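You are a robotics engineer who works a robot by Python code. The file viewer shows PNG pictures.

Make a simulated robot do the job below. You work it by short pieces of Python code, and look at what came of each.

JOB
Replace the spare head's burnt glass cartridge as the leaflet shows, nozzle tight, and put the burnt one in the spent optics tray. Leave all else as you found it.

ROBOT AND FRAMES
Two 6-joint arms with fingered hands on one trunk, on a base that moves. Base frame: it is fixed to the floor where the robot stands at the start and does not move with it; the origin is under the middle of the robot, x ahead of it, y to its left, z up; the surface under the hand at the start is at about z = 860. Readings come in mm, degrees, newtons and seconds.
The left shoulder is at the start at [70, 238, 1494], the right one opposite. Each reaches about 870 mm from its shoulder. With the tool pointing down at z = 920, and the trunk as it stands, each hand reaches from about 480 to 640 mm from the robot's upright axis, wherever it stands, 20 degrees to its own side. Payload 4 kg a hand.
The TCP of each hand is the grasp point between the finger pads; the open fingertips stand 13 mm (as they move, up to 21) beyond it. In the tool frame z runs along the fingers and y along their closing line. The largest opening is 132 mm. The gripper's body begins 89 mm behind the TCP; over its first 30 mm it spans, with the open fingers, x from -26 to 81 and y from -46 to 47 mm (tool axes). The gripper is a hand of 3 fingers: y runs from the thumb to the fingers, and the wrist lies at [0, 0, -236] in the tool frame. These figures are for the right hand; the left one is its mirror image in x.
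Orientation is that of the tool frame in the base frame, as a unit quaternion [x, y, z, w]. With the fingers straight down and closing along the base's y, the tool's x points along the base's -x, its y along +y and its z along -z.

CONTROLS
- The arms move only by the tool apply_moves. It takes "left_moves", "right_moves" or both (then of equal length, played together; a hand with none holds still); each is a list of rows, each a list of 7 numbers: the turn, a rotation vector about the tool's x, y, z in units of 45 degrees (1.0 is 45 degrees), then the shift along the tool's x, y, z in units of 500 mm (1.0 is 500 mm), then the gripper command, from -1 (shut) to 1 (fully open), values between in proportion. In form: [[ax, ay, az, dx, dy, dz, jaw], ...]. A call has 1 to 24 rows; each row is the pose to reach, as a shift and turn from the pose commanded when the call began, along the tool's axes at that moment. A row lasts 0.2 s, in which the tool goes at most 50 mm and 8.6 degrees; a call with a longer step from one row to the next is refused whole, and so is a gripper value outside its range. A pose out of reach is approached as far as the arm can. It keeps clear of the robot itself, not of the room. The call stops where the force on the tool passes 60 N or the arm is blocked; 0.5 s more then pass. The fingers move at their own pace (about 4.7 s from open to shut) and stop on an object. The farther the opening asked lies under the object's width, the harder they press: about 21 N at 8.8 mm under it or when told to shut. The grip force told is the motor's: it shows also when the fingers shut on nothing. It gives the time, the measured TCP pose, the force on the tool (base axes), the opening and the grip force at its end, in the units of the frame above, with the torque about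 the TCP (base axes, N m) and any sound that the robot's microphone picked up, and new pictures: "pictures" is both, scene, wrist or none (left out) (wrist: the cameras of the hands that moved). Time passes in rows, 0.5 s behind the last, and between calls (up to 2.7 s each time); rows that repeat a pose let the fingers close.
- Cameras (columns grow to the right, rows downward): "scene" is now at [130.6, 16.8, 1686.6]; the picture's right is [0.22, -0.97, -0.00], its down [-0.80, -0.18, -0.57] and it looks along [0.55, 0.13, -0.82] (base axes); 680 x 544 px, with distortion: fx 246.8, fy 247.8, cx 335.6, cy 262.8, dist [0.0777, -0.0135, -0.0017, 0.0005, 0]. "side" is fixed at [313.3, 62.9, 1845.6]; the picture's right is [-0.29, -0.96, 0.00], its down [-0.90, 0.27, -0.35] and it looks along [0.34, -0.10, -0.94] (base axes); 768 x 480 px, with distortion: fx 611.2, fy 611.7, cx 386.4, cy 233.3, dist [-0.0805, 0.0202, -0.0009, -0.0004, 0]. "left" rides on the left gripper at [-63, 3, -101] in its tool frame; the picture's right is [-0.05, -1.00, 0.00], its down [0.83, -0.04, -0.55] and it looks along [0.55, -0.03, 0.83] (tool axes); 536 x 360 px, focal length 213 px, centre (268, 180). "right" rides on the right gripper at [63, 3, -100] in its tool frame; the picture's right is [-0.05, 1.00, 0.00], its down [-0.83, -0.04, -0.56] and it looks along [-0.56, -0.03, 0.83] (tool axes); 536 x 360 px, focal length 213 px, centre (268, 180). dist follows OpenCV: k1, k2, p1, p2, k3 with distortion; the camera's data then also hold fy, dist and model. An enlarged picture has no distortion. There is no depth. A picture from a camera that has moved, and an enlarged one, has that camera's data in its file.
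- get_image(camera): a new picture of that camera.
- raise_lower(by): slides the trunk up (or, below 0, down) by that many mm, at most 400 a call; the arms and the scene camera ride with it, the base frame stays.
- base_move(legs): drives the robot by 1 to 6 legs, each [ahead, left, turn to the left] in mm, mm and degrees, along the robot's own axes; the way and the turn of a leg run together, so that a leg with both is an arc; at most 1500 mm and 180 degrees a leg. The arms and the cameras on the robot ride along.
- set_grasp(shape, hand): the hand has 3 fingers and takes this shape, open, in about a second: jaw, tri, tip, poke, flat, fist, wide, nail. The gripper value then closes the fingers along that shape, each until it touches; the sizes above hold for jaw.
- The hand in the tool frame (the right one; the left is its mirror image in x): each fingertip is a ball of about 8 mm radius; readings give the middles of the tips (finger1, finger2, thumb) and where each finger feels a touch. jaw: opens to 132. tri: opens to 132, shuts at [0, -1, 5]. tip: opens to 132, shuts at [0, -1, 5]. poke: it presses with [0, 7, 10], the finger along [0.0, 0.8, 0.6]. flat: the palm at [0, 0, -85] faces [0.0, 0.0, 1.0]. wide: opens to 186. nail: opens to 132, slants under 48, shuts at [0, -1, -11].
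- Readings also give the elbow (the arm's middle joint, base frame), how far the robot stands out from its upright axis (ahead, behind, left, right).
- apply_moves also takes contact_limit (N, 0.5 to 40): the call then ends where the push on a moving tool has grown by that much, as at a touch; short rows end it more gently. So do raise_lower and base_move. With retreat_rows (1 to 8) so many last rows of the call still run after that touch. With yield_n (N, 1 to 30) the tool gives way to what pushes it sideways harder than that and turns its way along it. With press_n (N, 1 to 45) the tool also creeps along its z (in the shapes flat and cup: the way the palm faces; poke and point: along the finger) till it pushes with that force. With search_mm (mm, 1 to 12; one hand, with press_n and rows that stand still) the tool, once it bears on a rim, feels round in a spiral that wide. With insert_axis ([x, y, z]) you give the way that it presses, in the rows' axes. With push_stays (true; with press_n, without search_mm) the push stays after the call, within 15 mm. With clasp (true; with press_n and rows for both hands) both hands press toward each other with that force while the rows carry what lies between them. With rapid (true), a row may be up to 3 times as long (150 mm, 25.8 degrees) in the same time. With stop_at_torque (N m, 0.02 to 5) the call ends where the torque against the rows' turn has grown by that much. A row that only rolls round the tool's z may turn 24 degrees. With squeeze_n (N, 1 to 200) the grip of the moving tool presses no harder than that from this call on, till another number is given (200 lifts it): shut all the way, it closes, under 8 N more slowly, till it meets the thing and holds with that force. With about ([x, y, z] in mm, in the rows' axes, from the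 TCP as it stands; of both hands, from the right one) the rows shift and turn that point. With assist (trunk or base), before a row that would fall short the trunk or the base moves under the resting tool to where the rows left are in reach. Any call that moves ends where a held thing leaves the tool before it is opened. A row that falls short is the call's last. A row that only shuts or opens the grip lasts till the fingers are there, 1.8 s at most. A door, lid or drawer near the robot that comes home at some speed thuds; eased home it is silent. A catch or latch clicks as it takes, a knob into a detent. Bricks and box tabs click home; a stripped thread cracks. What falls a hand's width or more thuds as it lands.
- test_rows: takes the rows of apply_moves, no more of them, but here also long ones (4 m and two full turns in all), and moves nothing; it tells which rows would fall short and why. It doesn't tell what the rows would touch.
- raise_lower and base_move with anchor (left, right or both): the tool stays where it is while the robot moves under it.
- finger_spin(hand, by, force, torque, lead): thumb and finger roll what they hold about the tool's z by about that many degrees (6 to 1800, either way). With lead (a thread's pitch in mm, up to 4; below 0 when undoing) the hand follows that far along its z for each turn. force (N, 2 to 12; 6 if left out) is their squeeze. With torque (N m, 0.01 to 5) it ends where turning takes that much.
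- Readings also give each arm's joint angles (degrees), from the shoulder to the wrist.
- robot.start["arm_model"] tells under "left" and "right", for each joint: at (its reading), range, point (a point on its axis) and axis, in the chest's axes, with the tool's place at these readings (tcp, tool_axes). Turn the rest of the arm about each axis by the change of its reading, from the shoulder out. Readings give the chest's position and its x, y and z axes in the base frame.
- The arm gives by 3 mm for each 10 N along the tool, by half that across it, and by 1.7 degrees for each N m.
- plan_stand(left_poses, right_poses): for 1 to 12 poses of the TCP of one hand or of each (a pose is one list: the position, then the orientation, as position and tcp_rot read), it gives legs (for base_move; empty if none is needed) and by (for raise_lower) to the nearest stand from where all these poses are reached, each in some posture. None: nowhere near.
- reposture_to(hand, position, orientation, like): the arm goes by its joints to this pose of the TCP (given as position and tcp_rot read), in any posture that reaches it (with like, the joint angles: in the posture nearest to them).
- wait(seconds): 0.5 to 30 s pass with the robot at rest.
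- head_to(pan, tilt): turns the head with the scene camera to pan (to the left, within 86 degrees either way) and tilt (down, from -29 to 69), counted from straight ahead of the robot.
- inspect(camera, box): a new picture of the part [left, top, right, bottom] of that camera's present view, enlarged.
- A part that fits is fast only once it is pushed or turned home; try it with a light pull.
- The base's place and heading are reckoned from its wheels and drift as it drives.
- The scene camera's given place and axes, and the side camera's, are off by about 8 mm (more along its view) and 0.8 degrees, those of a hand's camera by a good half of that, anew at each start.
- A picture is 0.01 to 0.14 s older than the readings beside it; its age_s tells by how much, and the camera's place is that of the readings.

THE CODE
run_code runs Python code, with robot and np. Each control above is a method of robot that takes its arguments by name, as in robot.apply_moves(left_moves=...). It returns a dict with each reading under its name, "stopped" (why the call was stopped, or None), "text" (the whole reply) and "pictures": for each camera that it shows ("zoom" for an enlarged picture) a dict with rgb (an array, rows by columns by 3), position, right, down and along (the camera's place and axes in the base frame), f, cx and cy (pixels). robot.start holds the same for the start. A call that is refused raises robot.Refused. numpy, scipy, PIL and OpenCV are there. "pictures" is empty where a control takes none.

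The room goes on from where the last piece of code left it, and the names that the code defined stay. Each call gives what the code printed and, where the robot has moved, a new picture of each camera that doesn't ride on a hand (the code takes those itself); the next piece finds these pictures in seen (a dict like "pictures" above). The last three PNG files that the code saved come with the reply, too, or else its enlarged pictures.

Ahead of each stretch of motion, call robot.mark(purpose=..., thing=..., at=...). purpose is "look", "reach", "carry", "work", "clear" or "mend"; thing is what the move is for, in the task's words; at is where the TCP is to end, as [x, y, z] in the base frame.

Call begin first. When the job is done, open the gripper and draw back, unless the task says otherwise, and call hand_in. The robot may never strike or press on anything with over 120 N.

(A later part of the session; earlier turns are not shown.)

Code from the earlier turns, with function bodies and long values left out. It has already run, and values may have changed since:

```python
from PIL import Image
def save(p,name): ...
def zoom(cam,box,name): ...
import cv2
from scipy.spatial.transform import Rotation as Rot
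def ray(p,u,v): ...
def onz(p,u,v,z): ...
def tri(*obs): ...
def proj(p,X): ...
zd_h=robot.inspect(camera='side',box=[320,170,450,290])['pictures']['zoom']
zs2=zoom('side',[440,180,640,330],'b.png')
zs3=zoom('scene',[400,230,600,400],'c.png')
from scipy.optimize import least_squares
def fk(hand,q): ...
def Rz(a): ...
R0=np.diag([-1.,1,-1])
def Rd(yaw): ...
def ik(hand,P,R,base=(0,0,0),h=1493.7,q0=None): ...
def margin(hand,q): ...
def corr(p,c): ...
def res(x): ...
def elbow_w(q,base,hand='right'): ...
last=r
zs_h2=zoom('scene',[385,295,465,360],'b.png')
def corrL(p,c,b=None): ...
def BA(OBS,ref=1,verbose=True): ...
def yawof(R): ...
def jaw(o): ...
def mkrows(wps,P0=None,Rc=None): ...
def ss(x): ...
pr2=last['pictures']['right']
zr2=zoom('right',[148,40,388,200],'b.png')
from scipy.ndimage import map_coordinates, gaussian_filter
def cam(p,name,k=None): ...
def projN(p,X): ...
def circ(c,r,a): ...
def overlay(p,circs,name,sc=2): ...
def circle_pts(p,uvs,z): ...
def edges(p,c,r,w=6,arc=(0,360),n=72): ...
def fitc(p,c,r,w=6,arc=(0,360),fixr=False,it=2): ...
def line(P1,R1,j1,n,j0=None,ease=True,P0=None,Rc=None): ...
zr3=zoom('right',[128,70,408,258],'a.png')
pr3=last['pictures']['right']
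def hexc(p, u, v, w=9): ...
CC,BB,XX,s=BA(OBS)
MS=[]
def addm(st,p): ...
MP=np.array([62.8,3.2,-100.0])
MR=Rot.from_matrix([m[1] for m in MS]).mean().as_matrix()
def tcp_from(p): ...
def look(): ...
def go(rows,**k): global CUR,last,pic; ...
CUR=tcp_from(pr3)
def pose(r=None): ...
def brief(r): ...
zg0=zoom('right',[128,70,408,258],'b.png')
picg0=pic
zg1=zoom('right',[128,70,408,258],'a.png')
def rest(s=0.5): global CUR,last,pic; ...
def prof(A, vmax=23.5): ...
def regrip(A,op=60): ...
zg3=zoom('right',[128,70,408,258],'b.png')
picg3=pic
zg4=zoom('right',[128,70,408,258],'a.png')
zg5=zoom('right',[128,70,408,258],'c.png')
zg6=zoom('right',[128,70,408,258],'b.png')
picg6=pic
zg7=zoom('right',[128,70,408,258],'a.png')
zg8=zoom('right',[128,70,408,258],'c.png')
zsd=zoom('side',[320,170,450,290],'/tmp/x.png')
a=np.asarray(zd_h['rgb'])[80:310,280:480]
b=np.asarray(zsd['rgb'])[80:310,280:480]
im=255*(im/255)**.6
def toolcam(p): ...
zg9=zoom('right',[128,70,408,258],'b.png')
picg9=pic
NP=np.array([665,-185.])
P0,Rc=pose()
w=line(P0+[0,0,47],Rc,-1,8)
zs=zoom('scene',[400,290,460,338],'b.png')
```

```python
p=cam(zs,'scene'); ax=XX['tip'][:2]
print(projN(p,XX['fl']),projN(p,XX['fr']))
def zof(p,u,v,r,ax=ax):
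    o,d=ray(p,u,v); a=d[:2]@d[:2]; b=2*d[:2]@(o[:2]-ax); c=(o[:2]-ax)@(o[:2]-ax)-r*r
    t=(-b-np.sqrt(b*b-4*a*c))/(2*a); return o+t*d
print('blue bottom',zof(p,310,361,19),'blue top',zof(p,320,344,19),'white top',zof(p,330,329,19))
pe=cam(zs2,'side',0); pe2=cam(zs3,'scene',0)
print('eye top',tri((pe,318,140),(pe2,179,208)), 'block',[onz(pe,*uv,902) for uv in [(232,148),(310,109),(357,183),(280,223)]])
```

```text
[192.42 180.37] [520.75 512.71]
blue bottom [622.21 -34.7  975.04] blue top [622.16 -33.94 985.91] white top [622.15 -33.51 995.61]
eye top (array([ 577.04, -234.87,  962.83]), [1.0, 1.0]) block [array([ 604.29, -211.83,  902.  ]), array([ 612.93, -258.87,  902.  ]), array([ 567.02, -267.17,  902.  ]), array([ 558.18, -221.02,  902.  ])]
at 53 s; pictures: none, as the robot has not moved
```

```python
def path(P1,yaw1,n,xy=(0,1),z=(0,1),rot=(0,1),j=(-1,-1),jr=(0,1),ztop=None,up=(0,.4)):
    P0,Rc=pose(); P1=np.array(P1,float); R1=Rd(yaw1); rv=Rot.from_matrix(Rc.T@R1).as_rotvec(); out=[]
    f=lambda s,ab: ss((s-ab[0])/(ab[1]-ab[0])); g=lambda s,ab: np.clip((s-ab[0])/(ab[1]-ab[0]),0,1)
    for i in range(1,n+1):
        s_=i/n; P=P0+(P1-P0)*f(s_,xy)
        if ztop is None: P[2]=P0[2]+(P1[2]-P0[2])*f(s_,z)
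        else: P[2]=P0[2]+(ztop-P0[2])*f(s_,up)+(P1[2]-ztop)*f(s_,z)
        out.append((P,Rc@Rot.from_rotvec(rv*(.6*g(s_,rot)+.4*f(s_,rot))).as_matrix(),j[0]+(j[1]-j[0])*g(s_,jr)))
    return out
def show(w):
    for P,R,j in w: print(P.round(0),round(yawof(R)),round((j+1)*66),end=' | ')
    print(); print(robot.test_rows(right_moves=mkrows(w))['text'])
w=path([*NP,910],60,12,xy=(0,.62),z=(.22,1),rot=(.1,.8)); show(w)
go(mkrows(w))
P0,Rc=pose()
go(mkrows(line([*NP,890],Rd(60),-1,10,ease=False)),contact_limit=3)
zn=zoom('right',[128,70,408,258],'a.png')
```

```text
[ 642.  -40. 1058.] 98 0 | [ 645.  -59. 1058.] 95 0 | [ 649.  -87. 1057.] 91 0 | [ 654. -117. 1049.] 86 0 | [ 659. -146. 1034.] 81 0 | [ 663. -170. 1014.] 76 0 | [ 665. -183.  992.] 70 0 | [ 665. -185.  968.] 66 0 | [ 665. -185.  946.] 62 0 | [ 665. -185.  927.] 60 0 | [ 665. -185.  915.] 60 0 | [ 665. -185.  910.] 60 0 | 
every row is in reach
right fingertips at the last pose, as now bent (base frame): [[632.0, -180.0, 903.0], [644.0, -159.0, 903.0], [694.0, -202.0, 904.0]]
t 55.6 P [ 664.61 -186.59  908.29] read [664.1, -185.9, 907.8] yaw 60.0 tilt [-0.    0.32] F [0.5, 0.2, -1.9] M [-0.01, 0.02, -0.03] open 47.1 grip 20.9 q [1.6, 15.3, 0.0, 86.2, 15.5, -87.7, -121.9] tips [[12.0, 31.9, 5.5], [-12.0, 31.5, 5.3], [0.0, -33.6, 4.0]] stopped None
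    right_touch: [[9.8, 26.4, 4.7], [-9.8, 25.1, 4.7], [0.2, -27.9, 4.7]]
    right joints allow a turn about the tool's z of: [290.0, -50.0]
t 57.9 P [ 665.73 -184.31  897.01] read [664.8, -183.8, 898.0] yaw 59.9 tilt [-0.11  0.19] F [0.7, -0.4, -1.6] M [-0.01, 0.05, 0.01] open 47.2 grip 21.1 q [2.2, 14.6, 0.0, 83.7, 14.8, -85.9, -122.6] tips [[12.0, 31.9, 5.5], [-11.9, 29.4, 4.5], [0.0, -33.6, 4.0]] stopped stopped in row 9 (right hand): the force on the tool changed by as much as was asked; the commanded pose now lies on the row's line, as far along as the tool got
    right_touch: [[9.9, 26.6, 5.2], [-10.2, 24.7, 5.0], [0.2, -28.1, 4.3]]
    right joints allow a turn about the tool's z of: [290.0, -50.0]
    stopped in row 9 (right hand): the force on the tool changed by as much as was asked; the commanded pose now lies on the row's line, as far along as the tool got
at 58 s; pictures: scene, side, a.png
```

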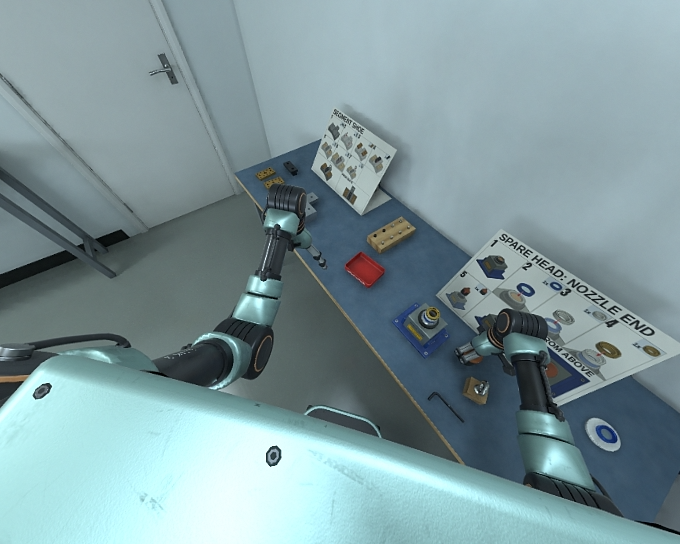

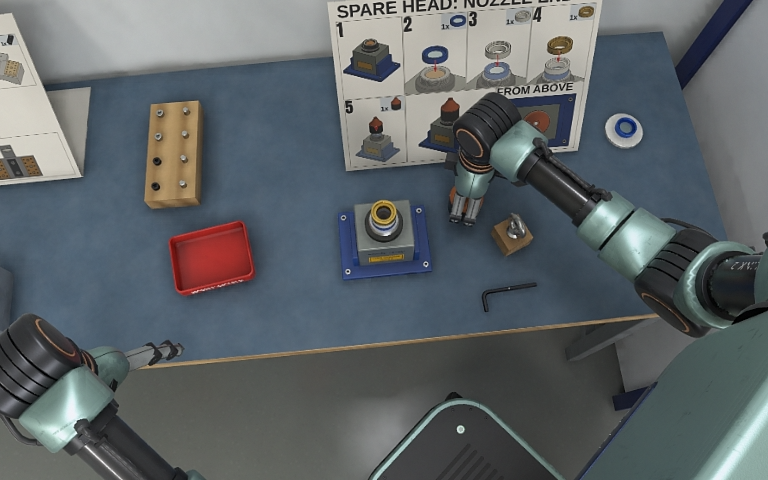

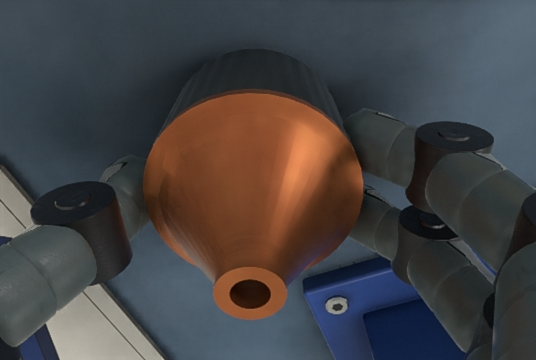

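```python
Pnoz=CUR[0].copy(); pic_noz=pic
zst_sc=zoom('scene',[407,300,452,336],'a.png')
zst_sd=zoom('side',[344,193,424,243],'b.png')
zst_sd_big=zoom('side',[320,170,450,290],'/tmp/x.png'); zst_sc_big=zoom('scene',[385,295,465,360],'/tmp/x.png')
save(zst_sc,'a.png');save(zst_sd,'b.png')
for z,nm,k in((zst_sc,'scene',None),(zst_sd,'side',0)):
    p=cam(z,nm,k); print(fitc(p,(*ax,1006),19,w=10))
overlay(cam(zst_sc,'scene'),[((*ax,z),19) for z in(975,985.3,995.6,1006)]+[((*ax,975),23)],'c.png')
```

```text
(array([ 642.22,  -33.52, 1006.  ]), 18.49, 0.07, 72)
(array([ 641.88,  -33.39, 1006.  ]), 18.42, 0.04, 62)
at 58 s; pictures: a.png, b.png, c.png
```

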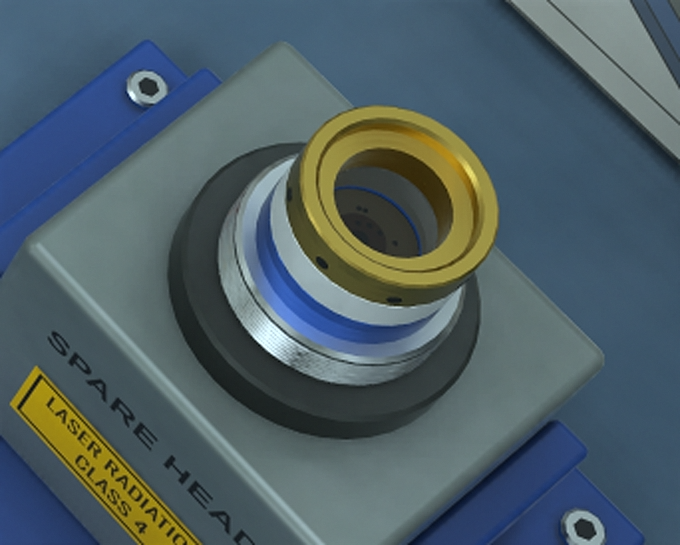

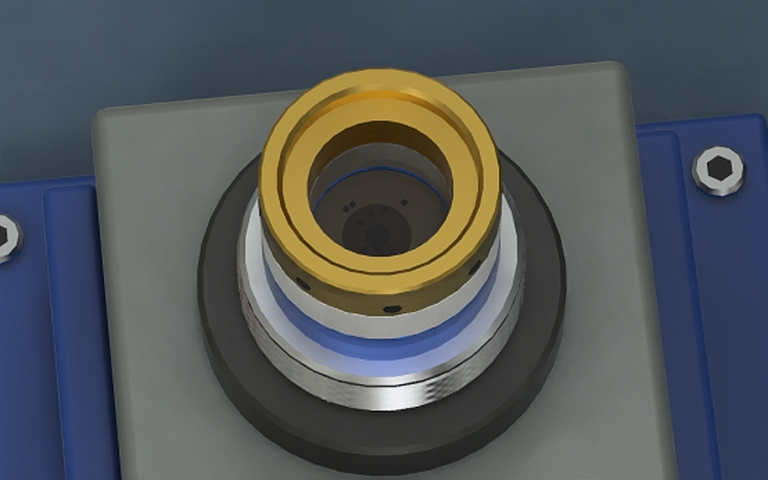

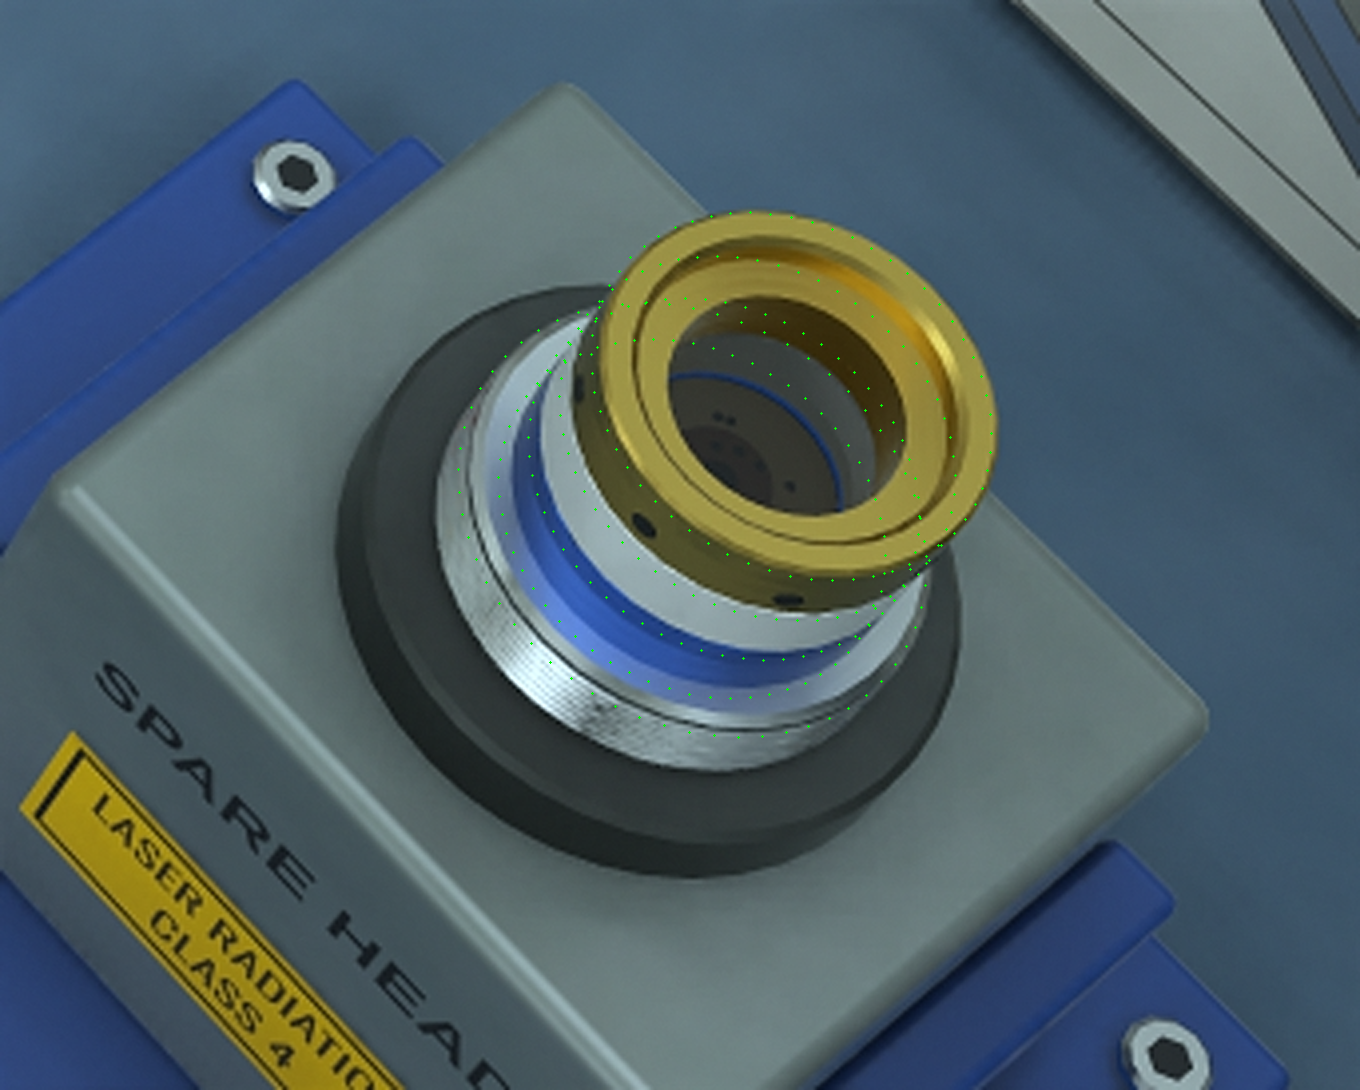

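```python
# tie the heights to the fingertips: the hand camera sits 2.8 mm nearer to them than the fit said
DZ=2.8
CC0=CC.copy()
CC[2,:3]+=MR.T@np.array([0,0,DZ])
for i,pp in((0,zd_h),(1,zs_h2)):
    A=np.array([pp['right'],pp['down'],pp['along']]); CC[i,:3]+=A@np.array([0,0,-DZ])
XX={k:v-[0,0,DZ] for k,v in XX.items()}
AX=np.array([641.1,-33.0]); YW=35
robot.mark(purpose='clear',thing='nozzle',at=[665,-185,960])
go([[0,0,0,0,0,1/500,-1],[0,0,0,0,0,1/500,jaw(63)]])
znoz_rel=zoom('right',[128,70,408,258],'/tmp/x.png')
robot.mark(purpose='reach',thing='brass ring',at=[641,-33,1006])
w=path([*AX,1026],YW,13,xy=(.3,1),ztop=1036,up=(0,.62),z=(.75,1),rot=(.25,1),j=(jaw(63),jaw(48)),jr=(.4,.9)); show(w)
go(mkrows(w))
zb0=zoom('right',[178,55,358,176],'a.png')
p=toolcam(zb0)
def ringfit(z,guess,r0=18.5,arc=(0,360),w=10):
    p=toolcam(z); c,r,e,k=fitc(p,guess,r0,w=w,arc=arc,it=3); c3=p['position']+(c-p['position'])*r0/r
    print('ring at fixed z',c,'r',r,'err',e,k,'-> by size',c3); return c,c3
g=(0,0,1004.7-CUR[0][2]); c,c3=ringfit(zb0,g); overlay(p,[(c,18.5),(c-[0,0,10],18.5),(c-[0,0,20],18.5),(c-[0,0,30],18.5)],'b.png')
```

```text
t 59.1 P [ 665.38 -185.29  896.57] read [666.3, -185.9, 895.1] yaw 59.9 tilt [-0.07  0.23] F [0.4, 0.5, 0.1] M [-0.01, 0.01, 0.0] open 62.5 grip 0.0 q [2.3, 14.6, 0.0, 83.3, 14.9, -85.6, -122.7] tips [[12.3, 39.2, 4.8], [-12.0, 39.4, 4.9], [0.2, -40.2, 3.5]] stopped None
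    right joints allow a turn about the tool's z of: [290.0, -50.0]
[ 665. -185.  902.] 60 63 | [ 665. -185.  918.] 60 63 | [ 665. -185.  940.] 60 63 | [ 665. -185.  966.] 59 63 | [ 664. -179.  991.] 56 63 | [ 662. -165. 1013.] 54 61 | [ 659. -144. 1029.] 51 59 | [ 655. -120. 1036.] 48 57 | [ 651.  -95. 1036.] 45 54 | [ 647.  -72. 1036.] 42 52 | [ 644.  -52. 1033.] 39 50 | [ 642.  -38. 1028.] 37 48 | [ 641.  -33. 1026.] 35 48 | 
every row is in reach
right fingertips at the last pose, as now bent (base frame): [[609.0, -6.0, 1019.0], [628.0, 8.0, 1019.0], [664.0, -64.0, 1020.0]]
t 62.2 P [ 641.63  -31.85 1024.74] read [641.4, -31.5, 1023.1] yaw 35.2 tilt [ 0.1  -0.27] F [-0.2, 0.6, -0.2] M [0.03, 0.0, -0.01] open 47.6 grip 0.0 q [12.6, -9.1, 0.0, 95.6, -9.7, -108.0, -97.3] tips [[11.8, 32.3, 5.0], [-11.6, 32.0, 4.9], [-0.5, -33.1, 4.4]] stopped None
    right joints allow a turn about the tool's z of: [270.0, -70.0]
ring at fixed z [ -0.69  -1.6  -20.04] r 18.8 err 0.04 61 -> by size [ -1.58  -1.48 -18.18]
at 62 s; pictures: scene, side, x.png, a.png, b.png
```

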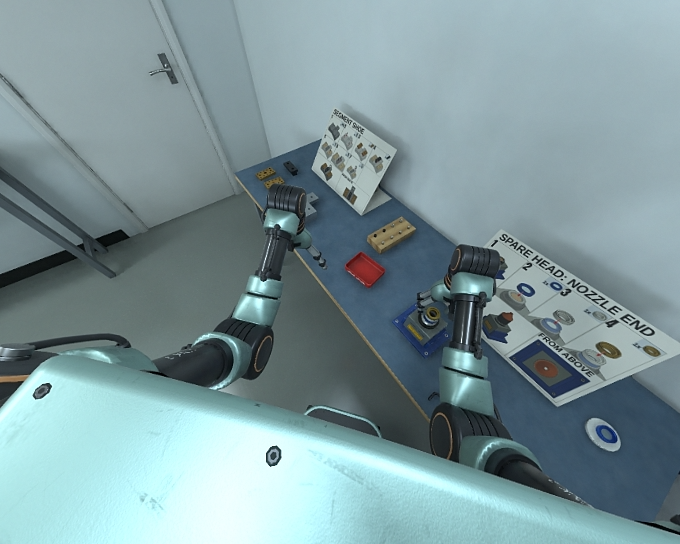

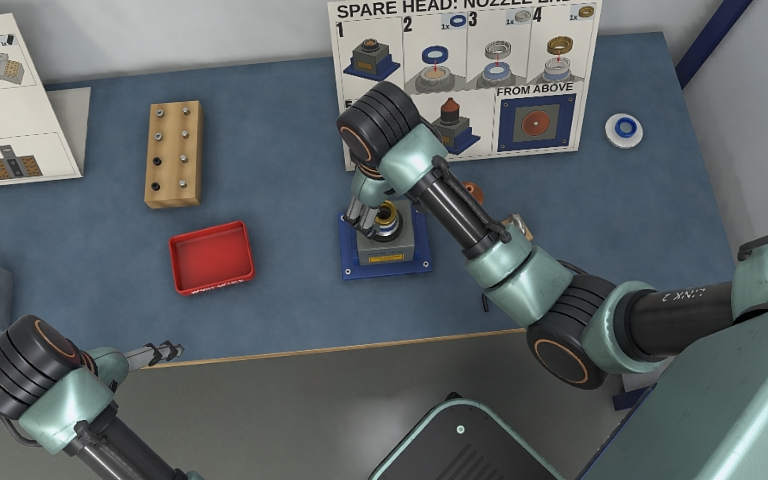

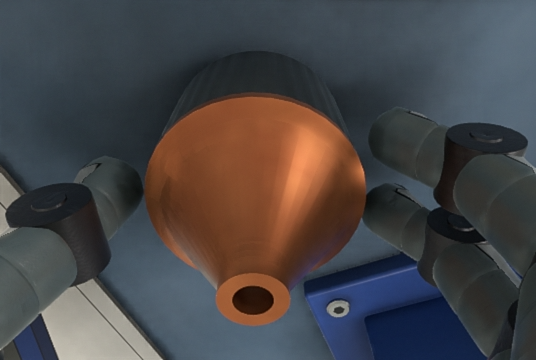

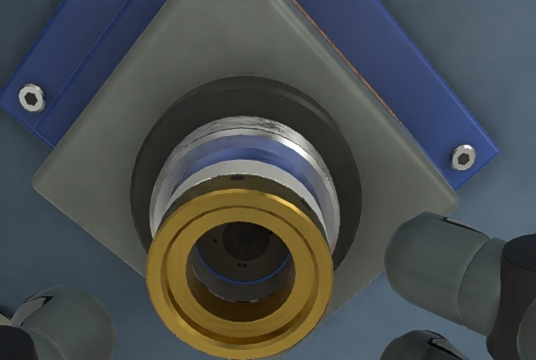

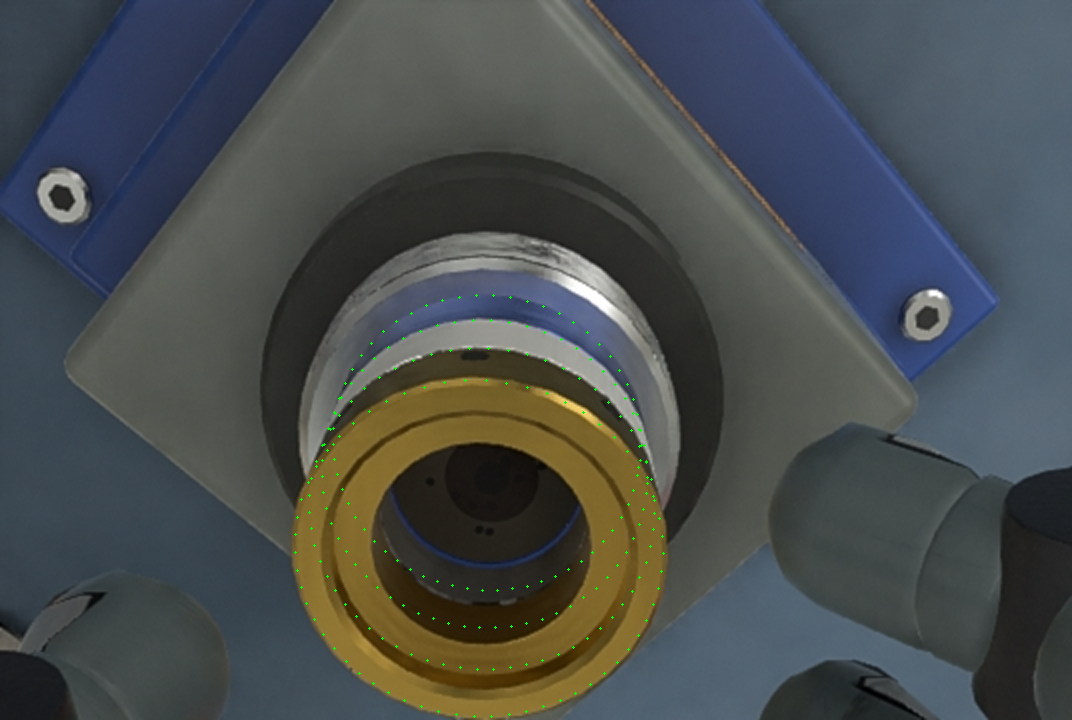

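```python
HO=np.r_[np.mean([XX[n][:2] for n in('fl','fr','nl','nr')],0),974.7]   # boss top on the axis
SCR={n:XX[n]-HO for n in('fl','fr','nl','nr')}
HEADW=np.r_[AX,974.7]; HEADYAW=0.
def headfit(z,zfl=-22.4,rfl=30.,freer=False,verbose=True):
    p=toolcam(z); P,R=pose(); T=R0@R.T   # world -> flipped tool
    t0=T@(HEADW-P); Rh=T@Rz(HEADYAW); ob=[]
    for n,X in SCR.items():
        u,v=projN(p,t0+Rh@X); w=int(p['f']*0.024)
        if not(w<u<536-w and w<v<360-w): continue
        g=gaussian_filter(np.asarray(z['rgb'])[...,0].astype(float),p['f']*.012); k=int(p['f']*.02)
        ya,xa=max(0,int(v)-k),max(0,int(u)-k); sub=g[ya:int(v)+k,xa:int(u)+k]
        try:
            a,b,m=hexc(z,u,v,w); ex=(p['f']*5/np.linalg.norm(t0+Rh@X-p['position']))**2*.87
            if .5*ex<m<1.9*ex: ob.append((n,X,np.array([a,b])))
        except Exception as e: pass
    E=edges(p,t0+Rh@[0,0,zfl],rfl,w=5,arc=(130,230),n=30)
    def res(x):
        t=x[:3]; Rr=Rot.from_rotvec(np.radians(x[3:6])).as_matrix()@Rh; r=[]
        for n,X,uv in ob: r+=list((projN(p,t+Rr@X)-uv)/.4)
        c=t+Rr@[0,0,zfl]
        for u,v in E:
            o,d=ray(p,u,v); X=o+d*((c-o)@Rr[:,2])/(d@Rr[:,2]); r.append((np.linalg.norm(X-c)-rfl-x[6])/.4)
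        return np.r_[r,x[3:5]/.18,x[5]/.6,(t-t0)/3,x[6]/(1 if freer else .01)]
    s=least_squares(res,np.r_[t0,0,0,0,0],loss='soft_l1')
    Rr=Rot.from_rotvec(np.radians(s.x[3:6])).as_matrix()@Rh
    if verbose: print('boss top in tool',s.x[:3],'prior',t0,'rot',s.x[3:6],'dr',round(s.x[6],2),[o[0] for o in ob],len(E),'cost',round(s.cost,2))
    return s.x[:3],Rr[:,2]
t,u=headfit(zb0,freer=True); t,u=headfit(zb0); print(t+30*u)
keep=CUR
for z,pp in((zr2,pr2),(zr3,pr3),(zg0,picg0),(zg3,picg3),(zg6,picg6),(zg9,picg9)):
    CUR=tcp_from(pp); headfit(z,freer=True)
CUR=keep
print(np.mean([m[0] for m in MS],0))
```

```text
boss top in tool [ -0.41  -1.2  -50.01] prior [ -1.03  -0.39 -50.05] rot [-0.03 -0.03 -0.04] dr 0.0 ['fr', 'nl'] 22 cost 0.42
boss top in tool [ -0.41  -1.2  -50.01] prior [ -1.03  -0.39 -50.05] rot [-0.03 -0.03 -0.04] dr 0.0 ['fr', 'nl'] 22 cost 0.42
[ -0.46  -1.32 -20.01]
boss top in tool [ -5.28  -2.08 -56.46] prior [ -5.16  -2.05 -55.53] rot [ 0.   -0.02 -0.19] dr -0.39 ['fr'] 30 cost 0.95
boss top in tool [  0.03   1.18 -24.62] prior [  0.59   1.12 -25.  ] rot [-0.07 -0.03 -0.03] dr -0.21 ['fl', 'nr'] 30 cost 0.5
boss top in tool [ -1.51   0.48 -22.42] prior [ -1.4   -0.51 -22.43] rot [-0.14  0.   -0.  ] dr -0.1 ['fl', 'nr'] 27 cost 1.47
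boss top in tool [ -1.18   0.34 -25.18] prior [  0.6    0.26 -25.69] rot [ 0.09 -0.17  0.09] dr -0.65 ['fl', 'nr'] 25 cost 12.88
boss top in tool [ -0.22   0.24 -27.  ] prior [  0.31  -0.41 -28.19] rot [-0.12 -0.03  0.03] dr -0.12 ['fl', 'nr'] 27 cost 0.68
boss top in tool [ -0.7    0.19 -29.31] prior [ -0.72  -0.04 -29.16] rot [-0.11 -0.03 -0.01] dr -0.24 ['fl', 'nr'] 30 cost 4.73
[  63.1     3.25 -100.71]
at 62 s; pictures: none, as the robot has not moved
```

```python
def frows(d,n,j0,j1=None,ease=True):
    j1=j0 if j1 is None else j1; out=[]
    for i in range(1,n+1):
        s_=i/n; e=(.4*s_+.6*ss(s_)) if ease else s_; exy=ss(min(1,s_*1.5))
        out.append([0,0,0,-d[0]*exy/500,d[1]*exy/500,-d[2]*e/500,j0+(j1-j0)*s_])
    return out
BOX=[168,75,368,209]
rows=frows((-.5,-1.9,-18.8),4,jaw(48),jaw(43)); rows.append(rows[-1][:6]+[-1])
go(rows,squeeze_n=8)
zb1=zoom('right',BOX,'a.png'); t,u=headfit(zb1); c,c3=ringfit(zb1,t+30*u,r0=18.8)
zs=zoom('scene',[407,300,452,336],'b.png')
```

```text
t 64.8 P [ 641.83  -33.81 1006.76] read [641.9, -33.0, 1006.3] yaw 35.2 tilt [ 0.1  -0.23] F [-0.9, -0.7, 0.2] M [-0.03, -0.02, 0.03] open 31.0 grip 7.8 q [11.9, -8.4, 0.0, 93.4, -8.9, -105.0, -96.9] tips [[12.1, 21.8, 5.2], [-12.4, 23.2, 5.1], [0.1, -24.1, 4.2]] stopped None
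    right_touch: [[8.9, 18.4, 4.9], [-8.0, 18.4, 5.1], [0.0, -17.6, 5.1]]
    right joints allow a turn about the tool's z of: [260.0, -70.0]
boss top in tool [  0.11   0.56 -32.41] prior [ -0.1    1.22 -32.05] rot [ 0.02  0.08 -0.  ] dr -0.0 ['fr', 'nl'] 30 cost 2.16
ring at fixed z [-0.05  1.58 -2.41] r 18.83 err 0.04 51 -> by size [-0.14  1.58 -2.26]
at 65 s; pictures: scene, side, a.png, b.png
```

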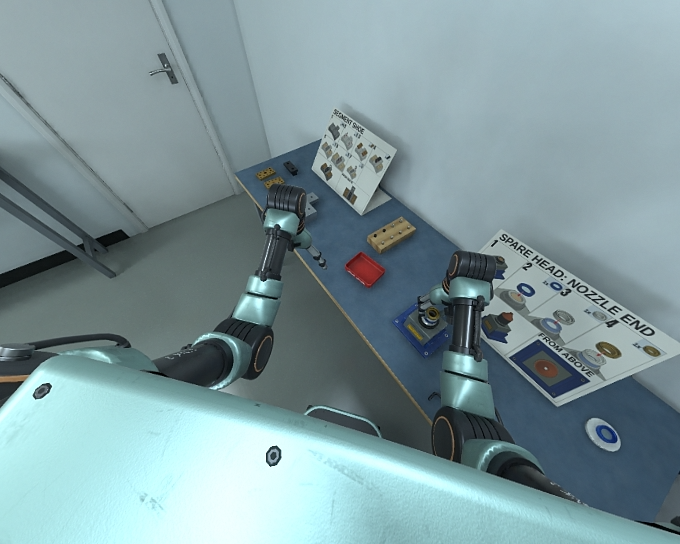

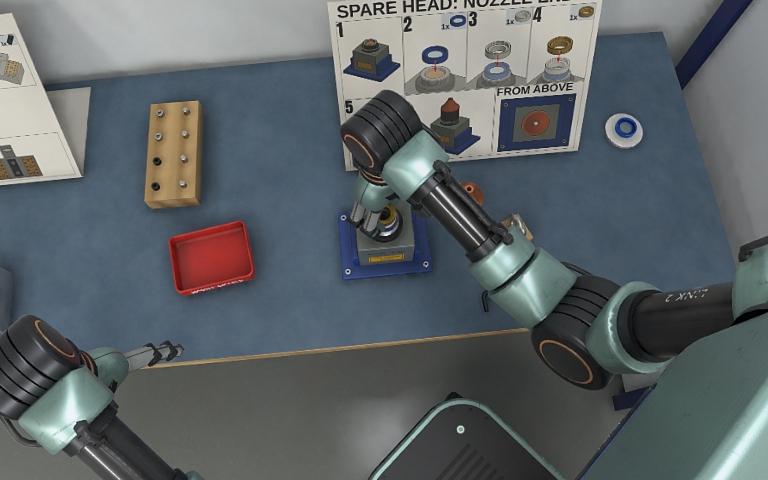

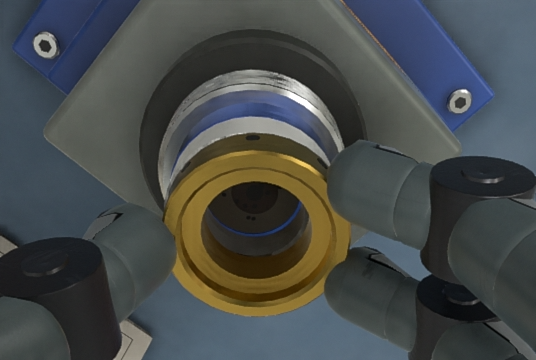

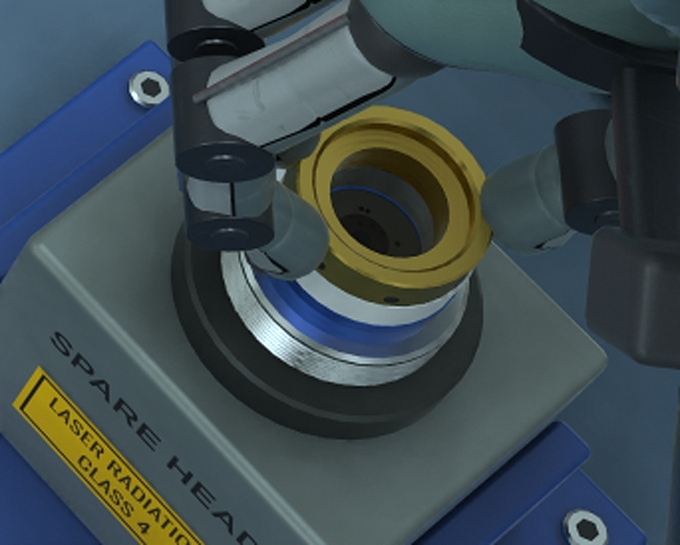

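```python
DP=np.array([615,-370.]); EP=np.array([562,-407.])
robot.mark(purpose='carry',thing='brass ring',at=[562,-407,878])
go([[0,0,0,0,0,-d/500,-1] for d in (3,8,15,22)])
zb2=zoom('right',BOX,'a.png'); t,u=headfit(zb2); c,c3=ringfit(zb2,(0,1.6,-2.4),r0=18.8)
zs=zoom('scene',[407,300,452,336],'b.png')
```

```text
t 66.1 P [ 641.26  -35.39 1028.01] read [641.2, -34.5, 1025.4] yaw 35.3 tilt [ 0.15 -0.22] F [-0.4, -0.5, -0.8] M [0.0, -0.01, -0.03] open 24.2 grip 8.1 q [12.4, -8.7, 0.0, 96.3, -9.3, -108.5, -97.4] tips [[12.0, 18.4, 3.9], [-11.4, 17.4, 3.7], [0.1, -19.1, 2.7]] stopped None
    right_touch: [[8.2, 13.3, 5.5], [-8.1, 12.3, 5.7], [-1.7, -20.3, 13.5]]
    right joints allow a turn about the tool's z of: [270.0, -70.0]
boss top in tool [  0.82   1.19 -52.24] prior [  1.26   2.29 -53.3 ] rot [-0.    0.07  0.11] dr -0.0 ['fr', 'nl'] 30 cost 0.92
ring at fixed z [-1.02  0.51 -2.4 ] r 17.78 err 0.06 29 -> by size [ 2.18  0.18 -8.08]
at 66 s; pictures: scene, side, a.png, b.png
```

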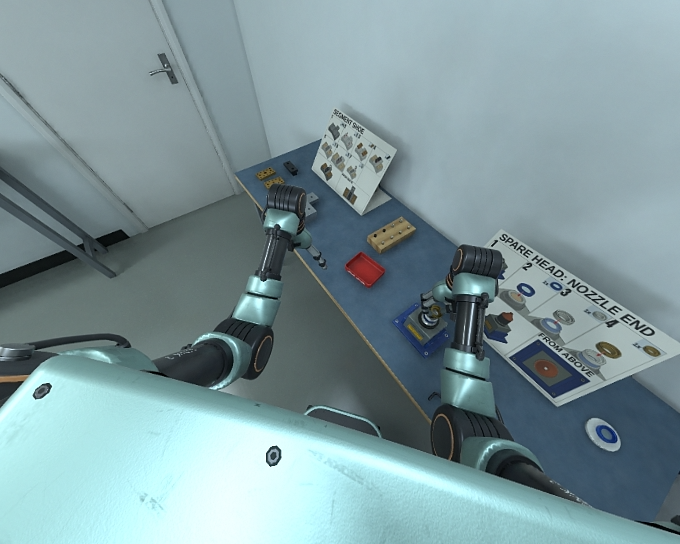

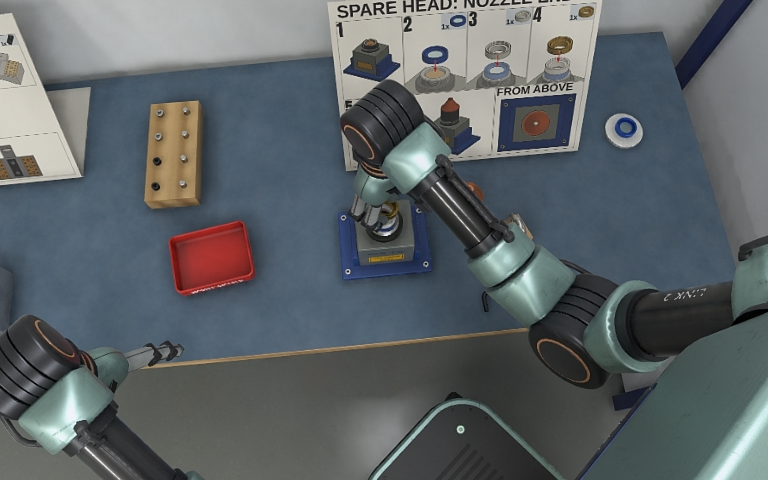

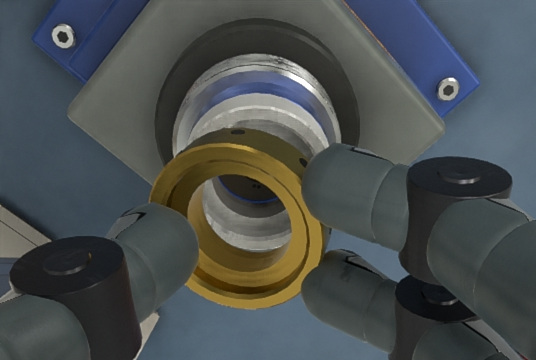

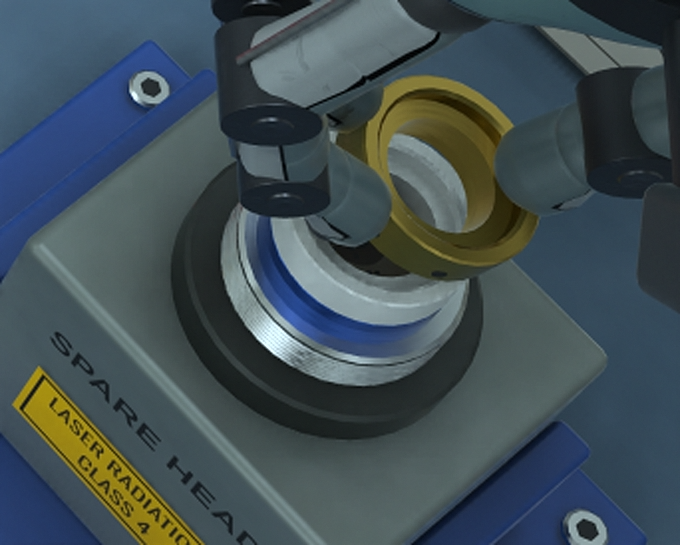

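```python
zb3=zoom('right',BOX,'a.png')
print('change',np.abs(gaussian_filter(np.asarray(zb3['rgb']).astype(float)-np.asarray(zb2['rgb']),(2,2,0))).max())
ph=toolcam(zb3)
P,R=pose(); T=R0@R.T
ps=cam(zs,'scene')
# scene camera into the flipped tool frame, tied through the head
dpx=np.mean([np.array([150,89])-projN(ps,XX['fl']),np.array([585,529])-projN(ps,XX['fr'])],0); print(dpx)
ps=dict(ps); ps['cx']+=dpx[0]; ps['cy']+=dpx[1]
ps['position']=T@(ps['position']-HO)+t
for k in('right','down','along'): ps[k]=T@ps[k]
pts=[(ph,[(150,203),(166,167),(200,147),(235,143),(270,155),(298,178),(322,240),(290,299),(255,308),(215,303)]),
     (ps,[(372,112),(392,84),(420,75),(460,82),(500,110),(537,222),(515,253),(480,263),(440,250),(405,225)])]
def res(x):
    n=Rot.from_rotvec(np.radians([x[3],x[4],0])).apply([0,0,1]); r=[]
    for p,uvs in pts:
        for u_,v_ in uvs:
            o,d=ray(p,u_,v_); X=o+d*((x[:3]-o)@n)/(d@n); r.append(np.linalg.norm(X-x[:3])-18.6)
    return r
s=least_squares(res,[0,-3,-6,20,0]); print(s.x,np.array(s.fun).round(1))
```

```text
change 8.451944045347684
[-0.35 -2.  ]
[-1.07 -3.04 -4.52 17.51 -1.74] [-0.3 -0.5 -0.6 -0.   0.1  0.1 -0.2 -0.  -0.2  0.5 -0.2 -0.2 -0.4 -0.2
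 -0.1  0.1  0.1  0.1 -0.2  0.1]
at 66 s; pictures: a.png
```

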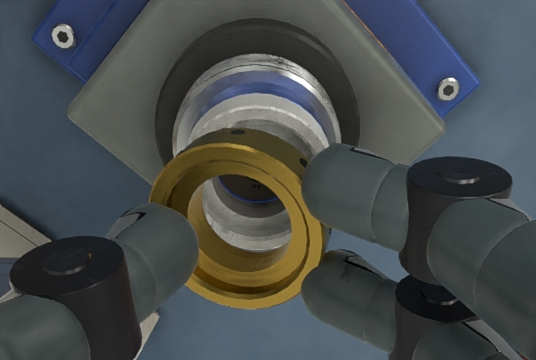

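```python
def Rdt(yaw,tx): return Rz(yaw)@Rot.from_euler('x',tx,degrees=True).as_matrix()@R0
def path(P1,yaw1,n,xy=(0,1),z=(0,1),rot=(0,1),j=(-1,-1),jr=(0,1),ztop=None,up=(0,.4),tx=0):
    P0,Rc=pose(); P1=np.array(P1,float); R1=Rdt(yaw1,tx); rv=Rot.from_matrix(Rc.T@R1).as_rotvec(); out=[]
    f=lambda s,ab: ss((s-ab[0])/(ab[1]-ab[0])); g=lambda s,ab: np.clip((s-ab[0])/(ab[1]-ab[0]),0,1)
    for i in range(1,n+1):
        s_=i/n; P=P0+(P1-P0)*f(s_,xy)
        if ztop is None: P[2]=P0[2]+(P1[2]-P0[2])*f(s_,z)
        else: P[2]=P0[2]+(ztop-P0[2])*f(s_,up)+(P1[2]-ztop)*f(s_,z)
        out.append((P,Rc@Rot.from_rotvec(rv*(.6*g(s_,rot)+.4*f(s_,rot))).as_matrix(),j[0]+(j[1]-j[0])*g(s_,jr)))
    return out
w=path([*EP,893],YW,20,xy=(0,.75),z=(.45,1),rot=(.2,.8),tx=-13); show(w)
go(mkrows(w))
if last['stopped'] is None:
    P0,Rc=pose()
    go(mkrows(line(P0-[0,0,21],Rc,-1,12,ease=False)),contact_limit=2)
zb4=zoom('right',BOX,'a.png')
```

```text
[ 640.  -40. 1028.] 35 0 | [ 637.  -53. 1028.] 35 0 | [ 633.  -74. 1028.] 35 0 | [ 627. -101. 1028.] 35 0 | [ 621. -132. 1028.] 35 0 | [ 613. -166. 1028.] 35 0 | [ 606. -203. 1028.] 35 0 | [ 598. -240. 1028.] 35 0 | [ 590. -276. 1028.] 35 0 | [ 583. -311. 1025.] 35 0 | [ 576. -342. 1016.] 35 0 | [ 570. -368. 1003.] 35 0 | [ 566. -389.  987.] 35 0 | [ 563. -402.  970.] 35 0 | [ 562. -407.  951.] 35 0 | [ 562. -407.  934.] 35 0 | [ 562. -407.  918.] 35 0 | [ 562. -407.  905.] 35 0 | [ 562. -407.  896.] 35 0 | [ 562. -407.  893.] 35 0 | 
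every row is in reach
right fingertips at the last pose, as now bent (base frame): [[541.0, -397.0, 885.0], [561.0, -384.0, 885.0], [572.0, -420.0, 894.0]]
t 71.2 P [ 561.01 -404.09  894.07] read [561.0, -404.4, 893.6] yaw 34.7 tilt [  7.04 -10.45] F [0.9, 0.1, -0.7] M [-0.01, 0.01, 0.02] open 23.6 grip 8.3 q [-36.8, 42.2, 0.0, 103.6, 22.8, -65.5, -79.5] tips [[11.9, 18.6, 4.7], [-11.4, 17.4, 3.7], [-0.5, -17.9, 2.5]] stopped None
    right_touch: [[8.0, 14.2, 6.9], [-8.0, 13.5, 5.9], [-1.5, -20.0, 12.8]]
    right joints allow a turn about the tool's z of: [250.0, -90.0]
t 73.6 P [ 560.91 -404.05  882.19] read [561.7, -403.9, 880.0] yaw 34.7 tilt [  7.15 -10.54] F [-0.4, 0.2, 0.5] M [0.06, 0.0, 0.01] open 23.9 grip 8.6 q [-35.2, 39.6, 0.0, 100.8, 21.4, -64.6, -81.7] tips [[11.9, 18.6, 4.7], [-12.6, 18.6, 4.0], [-0.5, -17.9, 2.5]] stopped stopped in row 9 (right hand): the force on the tool changed by as much as was asked; the commanded pose now lies on the row's line, as far along as the tool got
    right_touch: [[9.4, 14.3, 5.6], [-7.9, 13.9, 5.6], [-1.4, -19.5, 12.8]]
    right joints allow a turn about the tool's z of: [250.0, -90.0]
    stopped in row 9 (right hand): the force on the tool changed by as much as was asked; the commanded pose now lies on the row's line, as far along as the tool got
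at 74 s; pictures: scene, side, a.png
```

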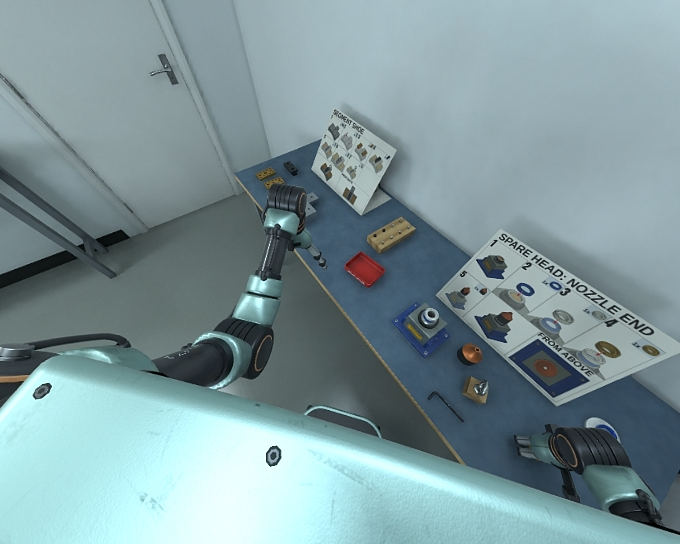

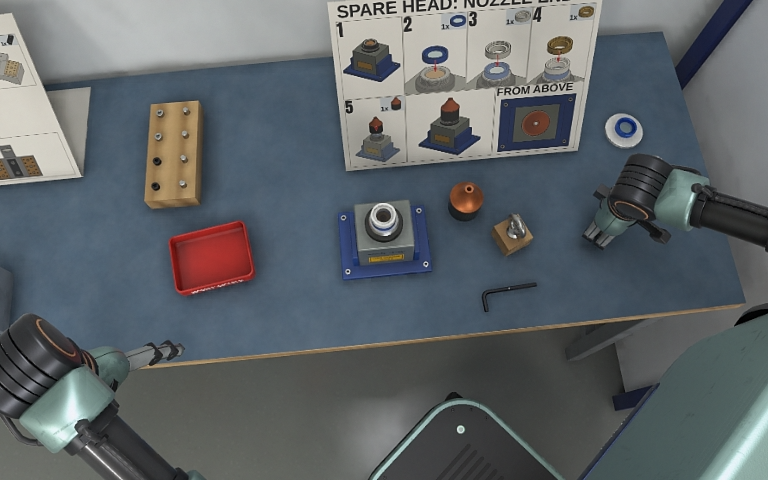

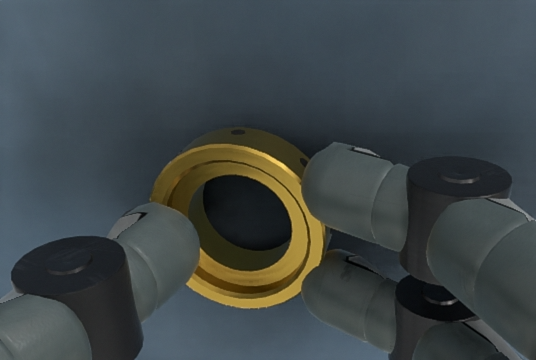

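```python
robot.mark(purpose='clear',thing='brass ring',at=[562,-405,920])
go([[0,0,0,0,0,0,jaw(48)]])
zb5=zoom('right',BOX,'b.png'); pic_b5=pic
p=cam(zb5,'right'); print(fitc(p,(562,-407,876),18.8,w=14,it=3))
robot.mark(purpose='reach',thing='white ring',at=[641,-33,994])
w=path([*AX,1016],YW,17,xy=(.25,1),ztop=1024,up=(0,.55),z=(.8,1),rot=(.15,.7),j=(jaw(48),jaw(48))); show(w)
go(mkrows(w))
zw0=zoom('right',[168,55,368,189],'a.png'); t,u=headfit(zw0); c,c3=ringfit(zw0,t+20*u,r0=18.8)
```

```text
t 75.0 P [ 560.38 -404.46  882.48] read [561.2, -404.3, 880.2] yaw 34.7 tilt [  7.13 -10.49] F [-0.3, -0.8, 1.6] M [-0.01, 0.04, -0.01] open 47.3 grip 0.1 q [-35.4, 39.7, 0.0, 100.9, 21.5, -64.5, -81.6] tips [[12.2, 30.7, 4.6], [-12.1, 30.5, 5.0], [0.2, -32.8, 4.2]] stopped None
    left_mean force: [0.03, 0.26, -0.17]
    right_mean force: [0.23, -0.24, 0.46]
    right_touch: [[9.9, 31.0, 14.1], [-14.1, 30.7, 13.4], -]
    right joints allow a turn about the tool's z of: [250.0, -90.0]
(array([ 563.72, -407.9 ,  876.  ]), 18.94, 0.09, 72)
[ 560. -404.  887.] 35 48 | [ 560. -404.  899.] 35 48 | [ 560. -404.  917.] 35 48 | [ 560. -404.  938.] 35 48 | [ 561. -401.  961.] 35 48 | [ 565. -385.  983.] 35 48 | [ 570. -360. 1002.] 35 48 | [ 577. -327. 1016.] 35 48 | [ 586. -288. 1023.] 35 48 | [ 595. -246. 1024.] 35 48 | [ 604. -202. 1024.] 35 48 | [ 614. -160. 1024.] 35 48 | [ 622. -120. 1024.] 35 48 | [ 630.  -85. 1024.] 35 48 | [ 636.  -58. 1021.] 35 48 | [ 640.  -39. 1018.] 35 48 | [ 641.  -33. 1016.] 35 48 | 
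every row is in reach
right fingertips at the last pose, as now bent (base frame): [[613.0, -14.0, 1008.0], [632.0, 0.0, 1008.0], [659.0, -59.0, 1009.0]]
t 79.5 P [ 639.11  -34.1  1011.98] read [638.7, -33.8, 1011.7] yaw 35.0 tilt [-0.11 -0.21] F [-0.7, -1.1, 0.6] M [0.01, 0.02, 0.01] open 48.2 grip 0.2 q [11.6, -8.6, 0.0, 94.6, -8.8, -106.1, -96.8] tips [[11.7, 31.7, 4.9], [-12.0, 32.5, 4.6], [0.2, -32.8, 4.2]] stopped None
    right joints allow a turn about the tool's z of: [270.0, -70.0]
boss top in tool [  2.95  -0.78 -37.26] prior [  2.4   -0.17 -37.27] rot [-0.07  0.12  0.06] dr -0.0 ['fr', 'nl'] 30 cost 1.02
ring at fixed z [  3.05  -0.36 -17.26] r 18.94 err 0.04 64 -> by size [  2.61  -0.32 -16.42]
at 80 s; pictures: scene, side, b.png, a.png
```

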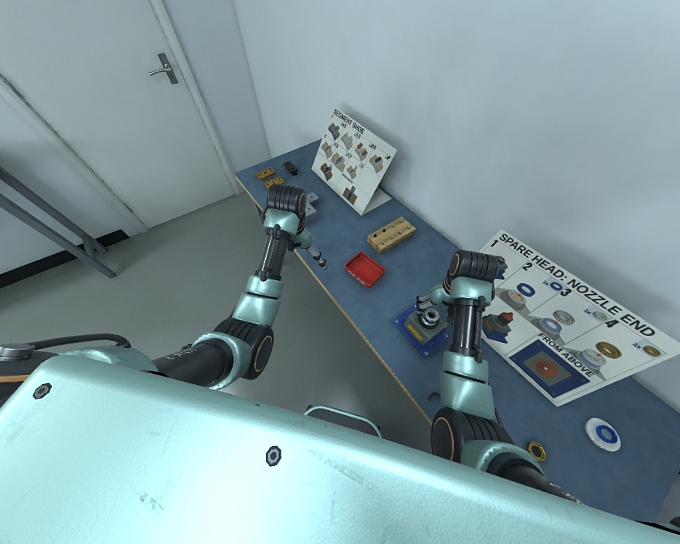

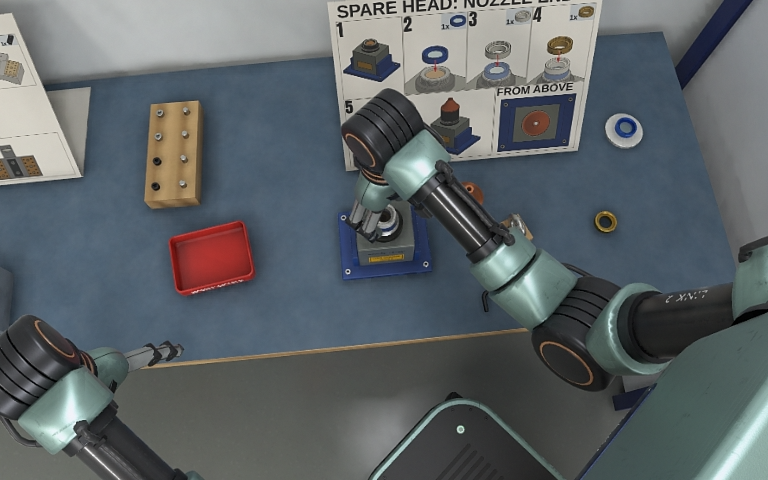

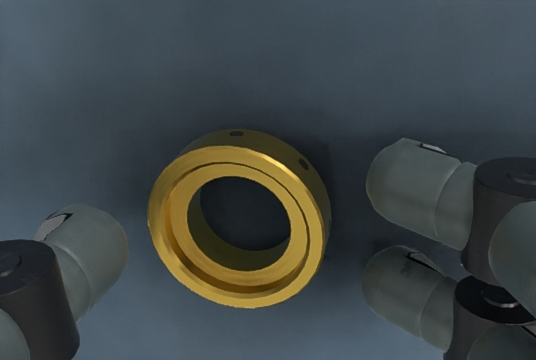

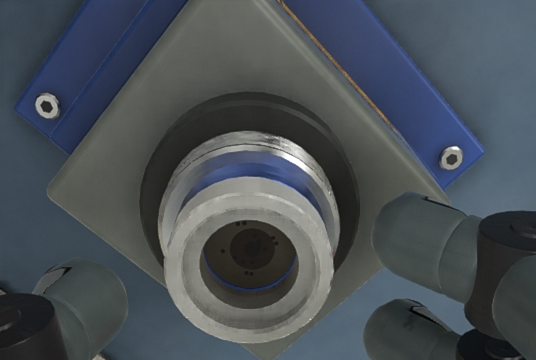

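```python
p=cam(zb5,'right'); c,r,e,k=fitc(p,(563.7,-407.9,876),18.8,w=6,it=3)
c=p['position']+(c-p['position'])*18.82/r; print('top',c); BR=c.copy()
for z in (2.5,3,3.5,4,4.5,5): print('bore top',z,fitc(p,c-[0,0,z],11.3,w=5))
for z in (12,13,14,15,16): print('bore bottom',z,fitc(p,c-[0,0,z],11.3,w=7,arc=(-50,90),fixr=True))
P,R=tcp_from(pic_b5); print('finger ball bottom',(P+R@[0,30.6,4.8])[2]-8,'touch',(P+R@[0,31,13.7])[2])
overlay(p,[(c,18.8),(c-[0,0,4],11.3),(c-[0,0,14],11.3),(c-[0,0,10],18.6)],'a.png')
zz=zoom('scene',[517,435,557,467],'b.png')
```

```text
top [ 563.26 -407.91  876.68]
bore top 2.5 (array([ 562.69, -407.91,  874.18]), 11.19, 0.01, 72)
bore top 3 (array([ 563.  , -407.88,  873.68]), 11.24, 0.01, 72)
bore top 3.5 (array([ 563.32, -407.85,  873.18]), 11.3, 0.01, 72)
bore top 4 (array([ 563.64, -407.82,  872.68]), 11.35, 0.01, 72)
bore top 4.5 (array([ 563.96, -407.79,  872.18]), 11.41, 0.01, 72)
bore top 5 (array([ 564.27, -407.76,  871.68]), 11.46, 0.01, 72)
bore bottom 12 (array([ 563.04, -407.87,  864.68]), 11.3, 0.02, 69)
bore bottom 13 (array([ 563.74, -407.78,  863.68]), 11.3, 0.01, 70)
bore bottom 14 (array([ 564.44, -407.7 ,  862.68]), 11.3, 0.01, 69)
bore bottom 15 (array([ 565.14, -407.6 ,  861.68]), 11.3, 0.04, 69)
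bore bottom 16 (array([ 565.84, -407.53,  860.68]), 11.3, 0.05, 69)
finger ball bottom 863.0205978326155 touch 862.2529593377354
at 80 s; pictures: a.png, b.png
```

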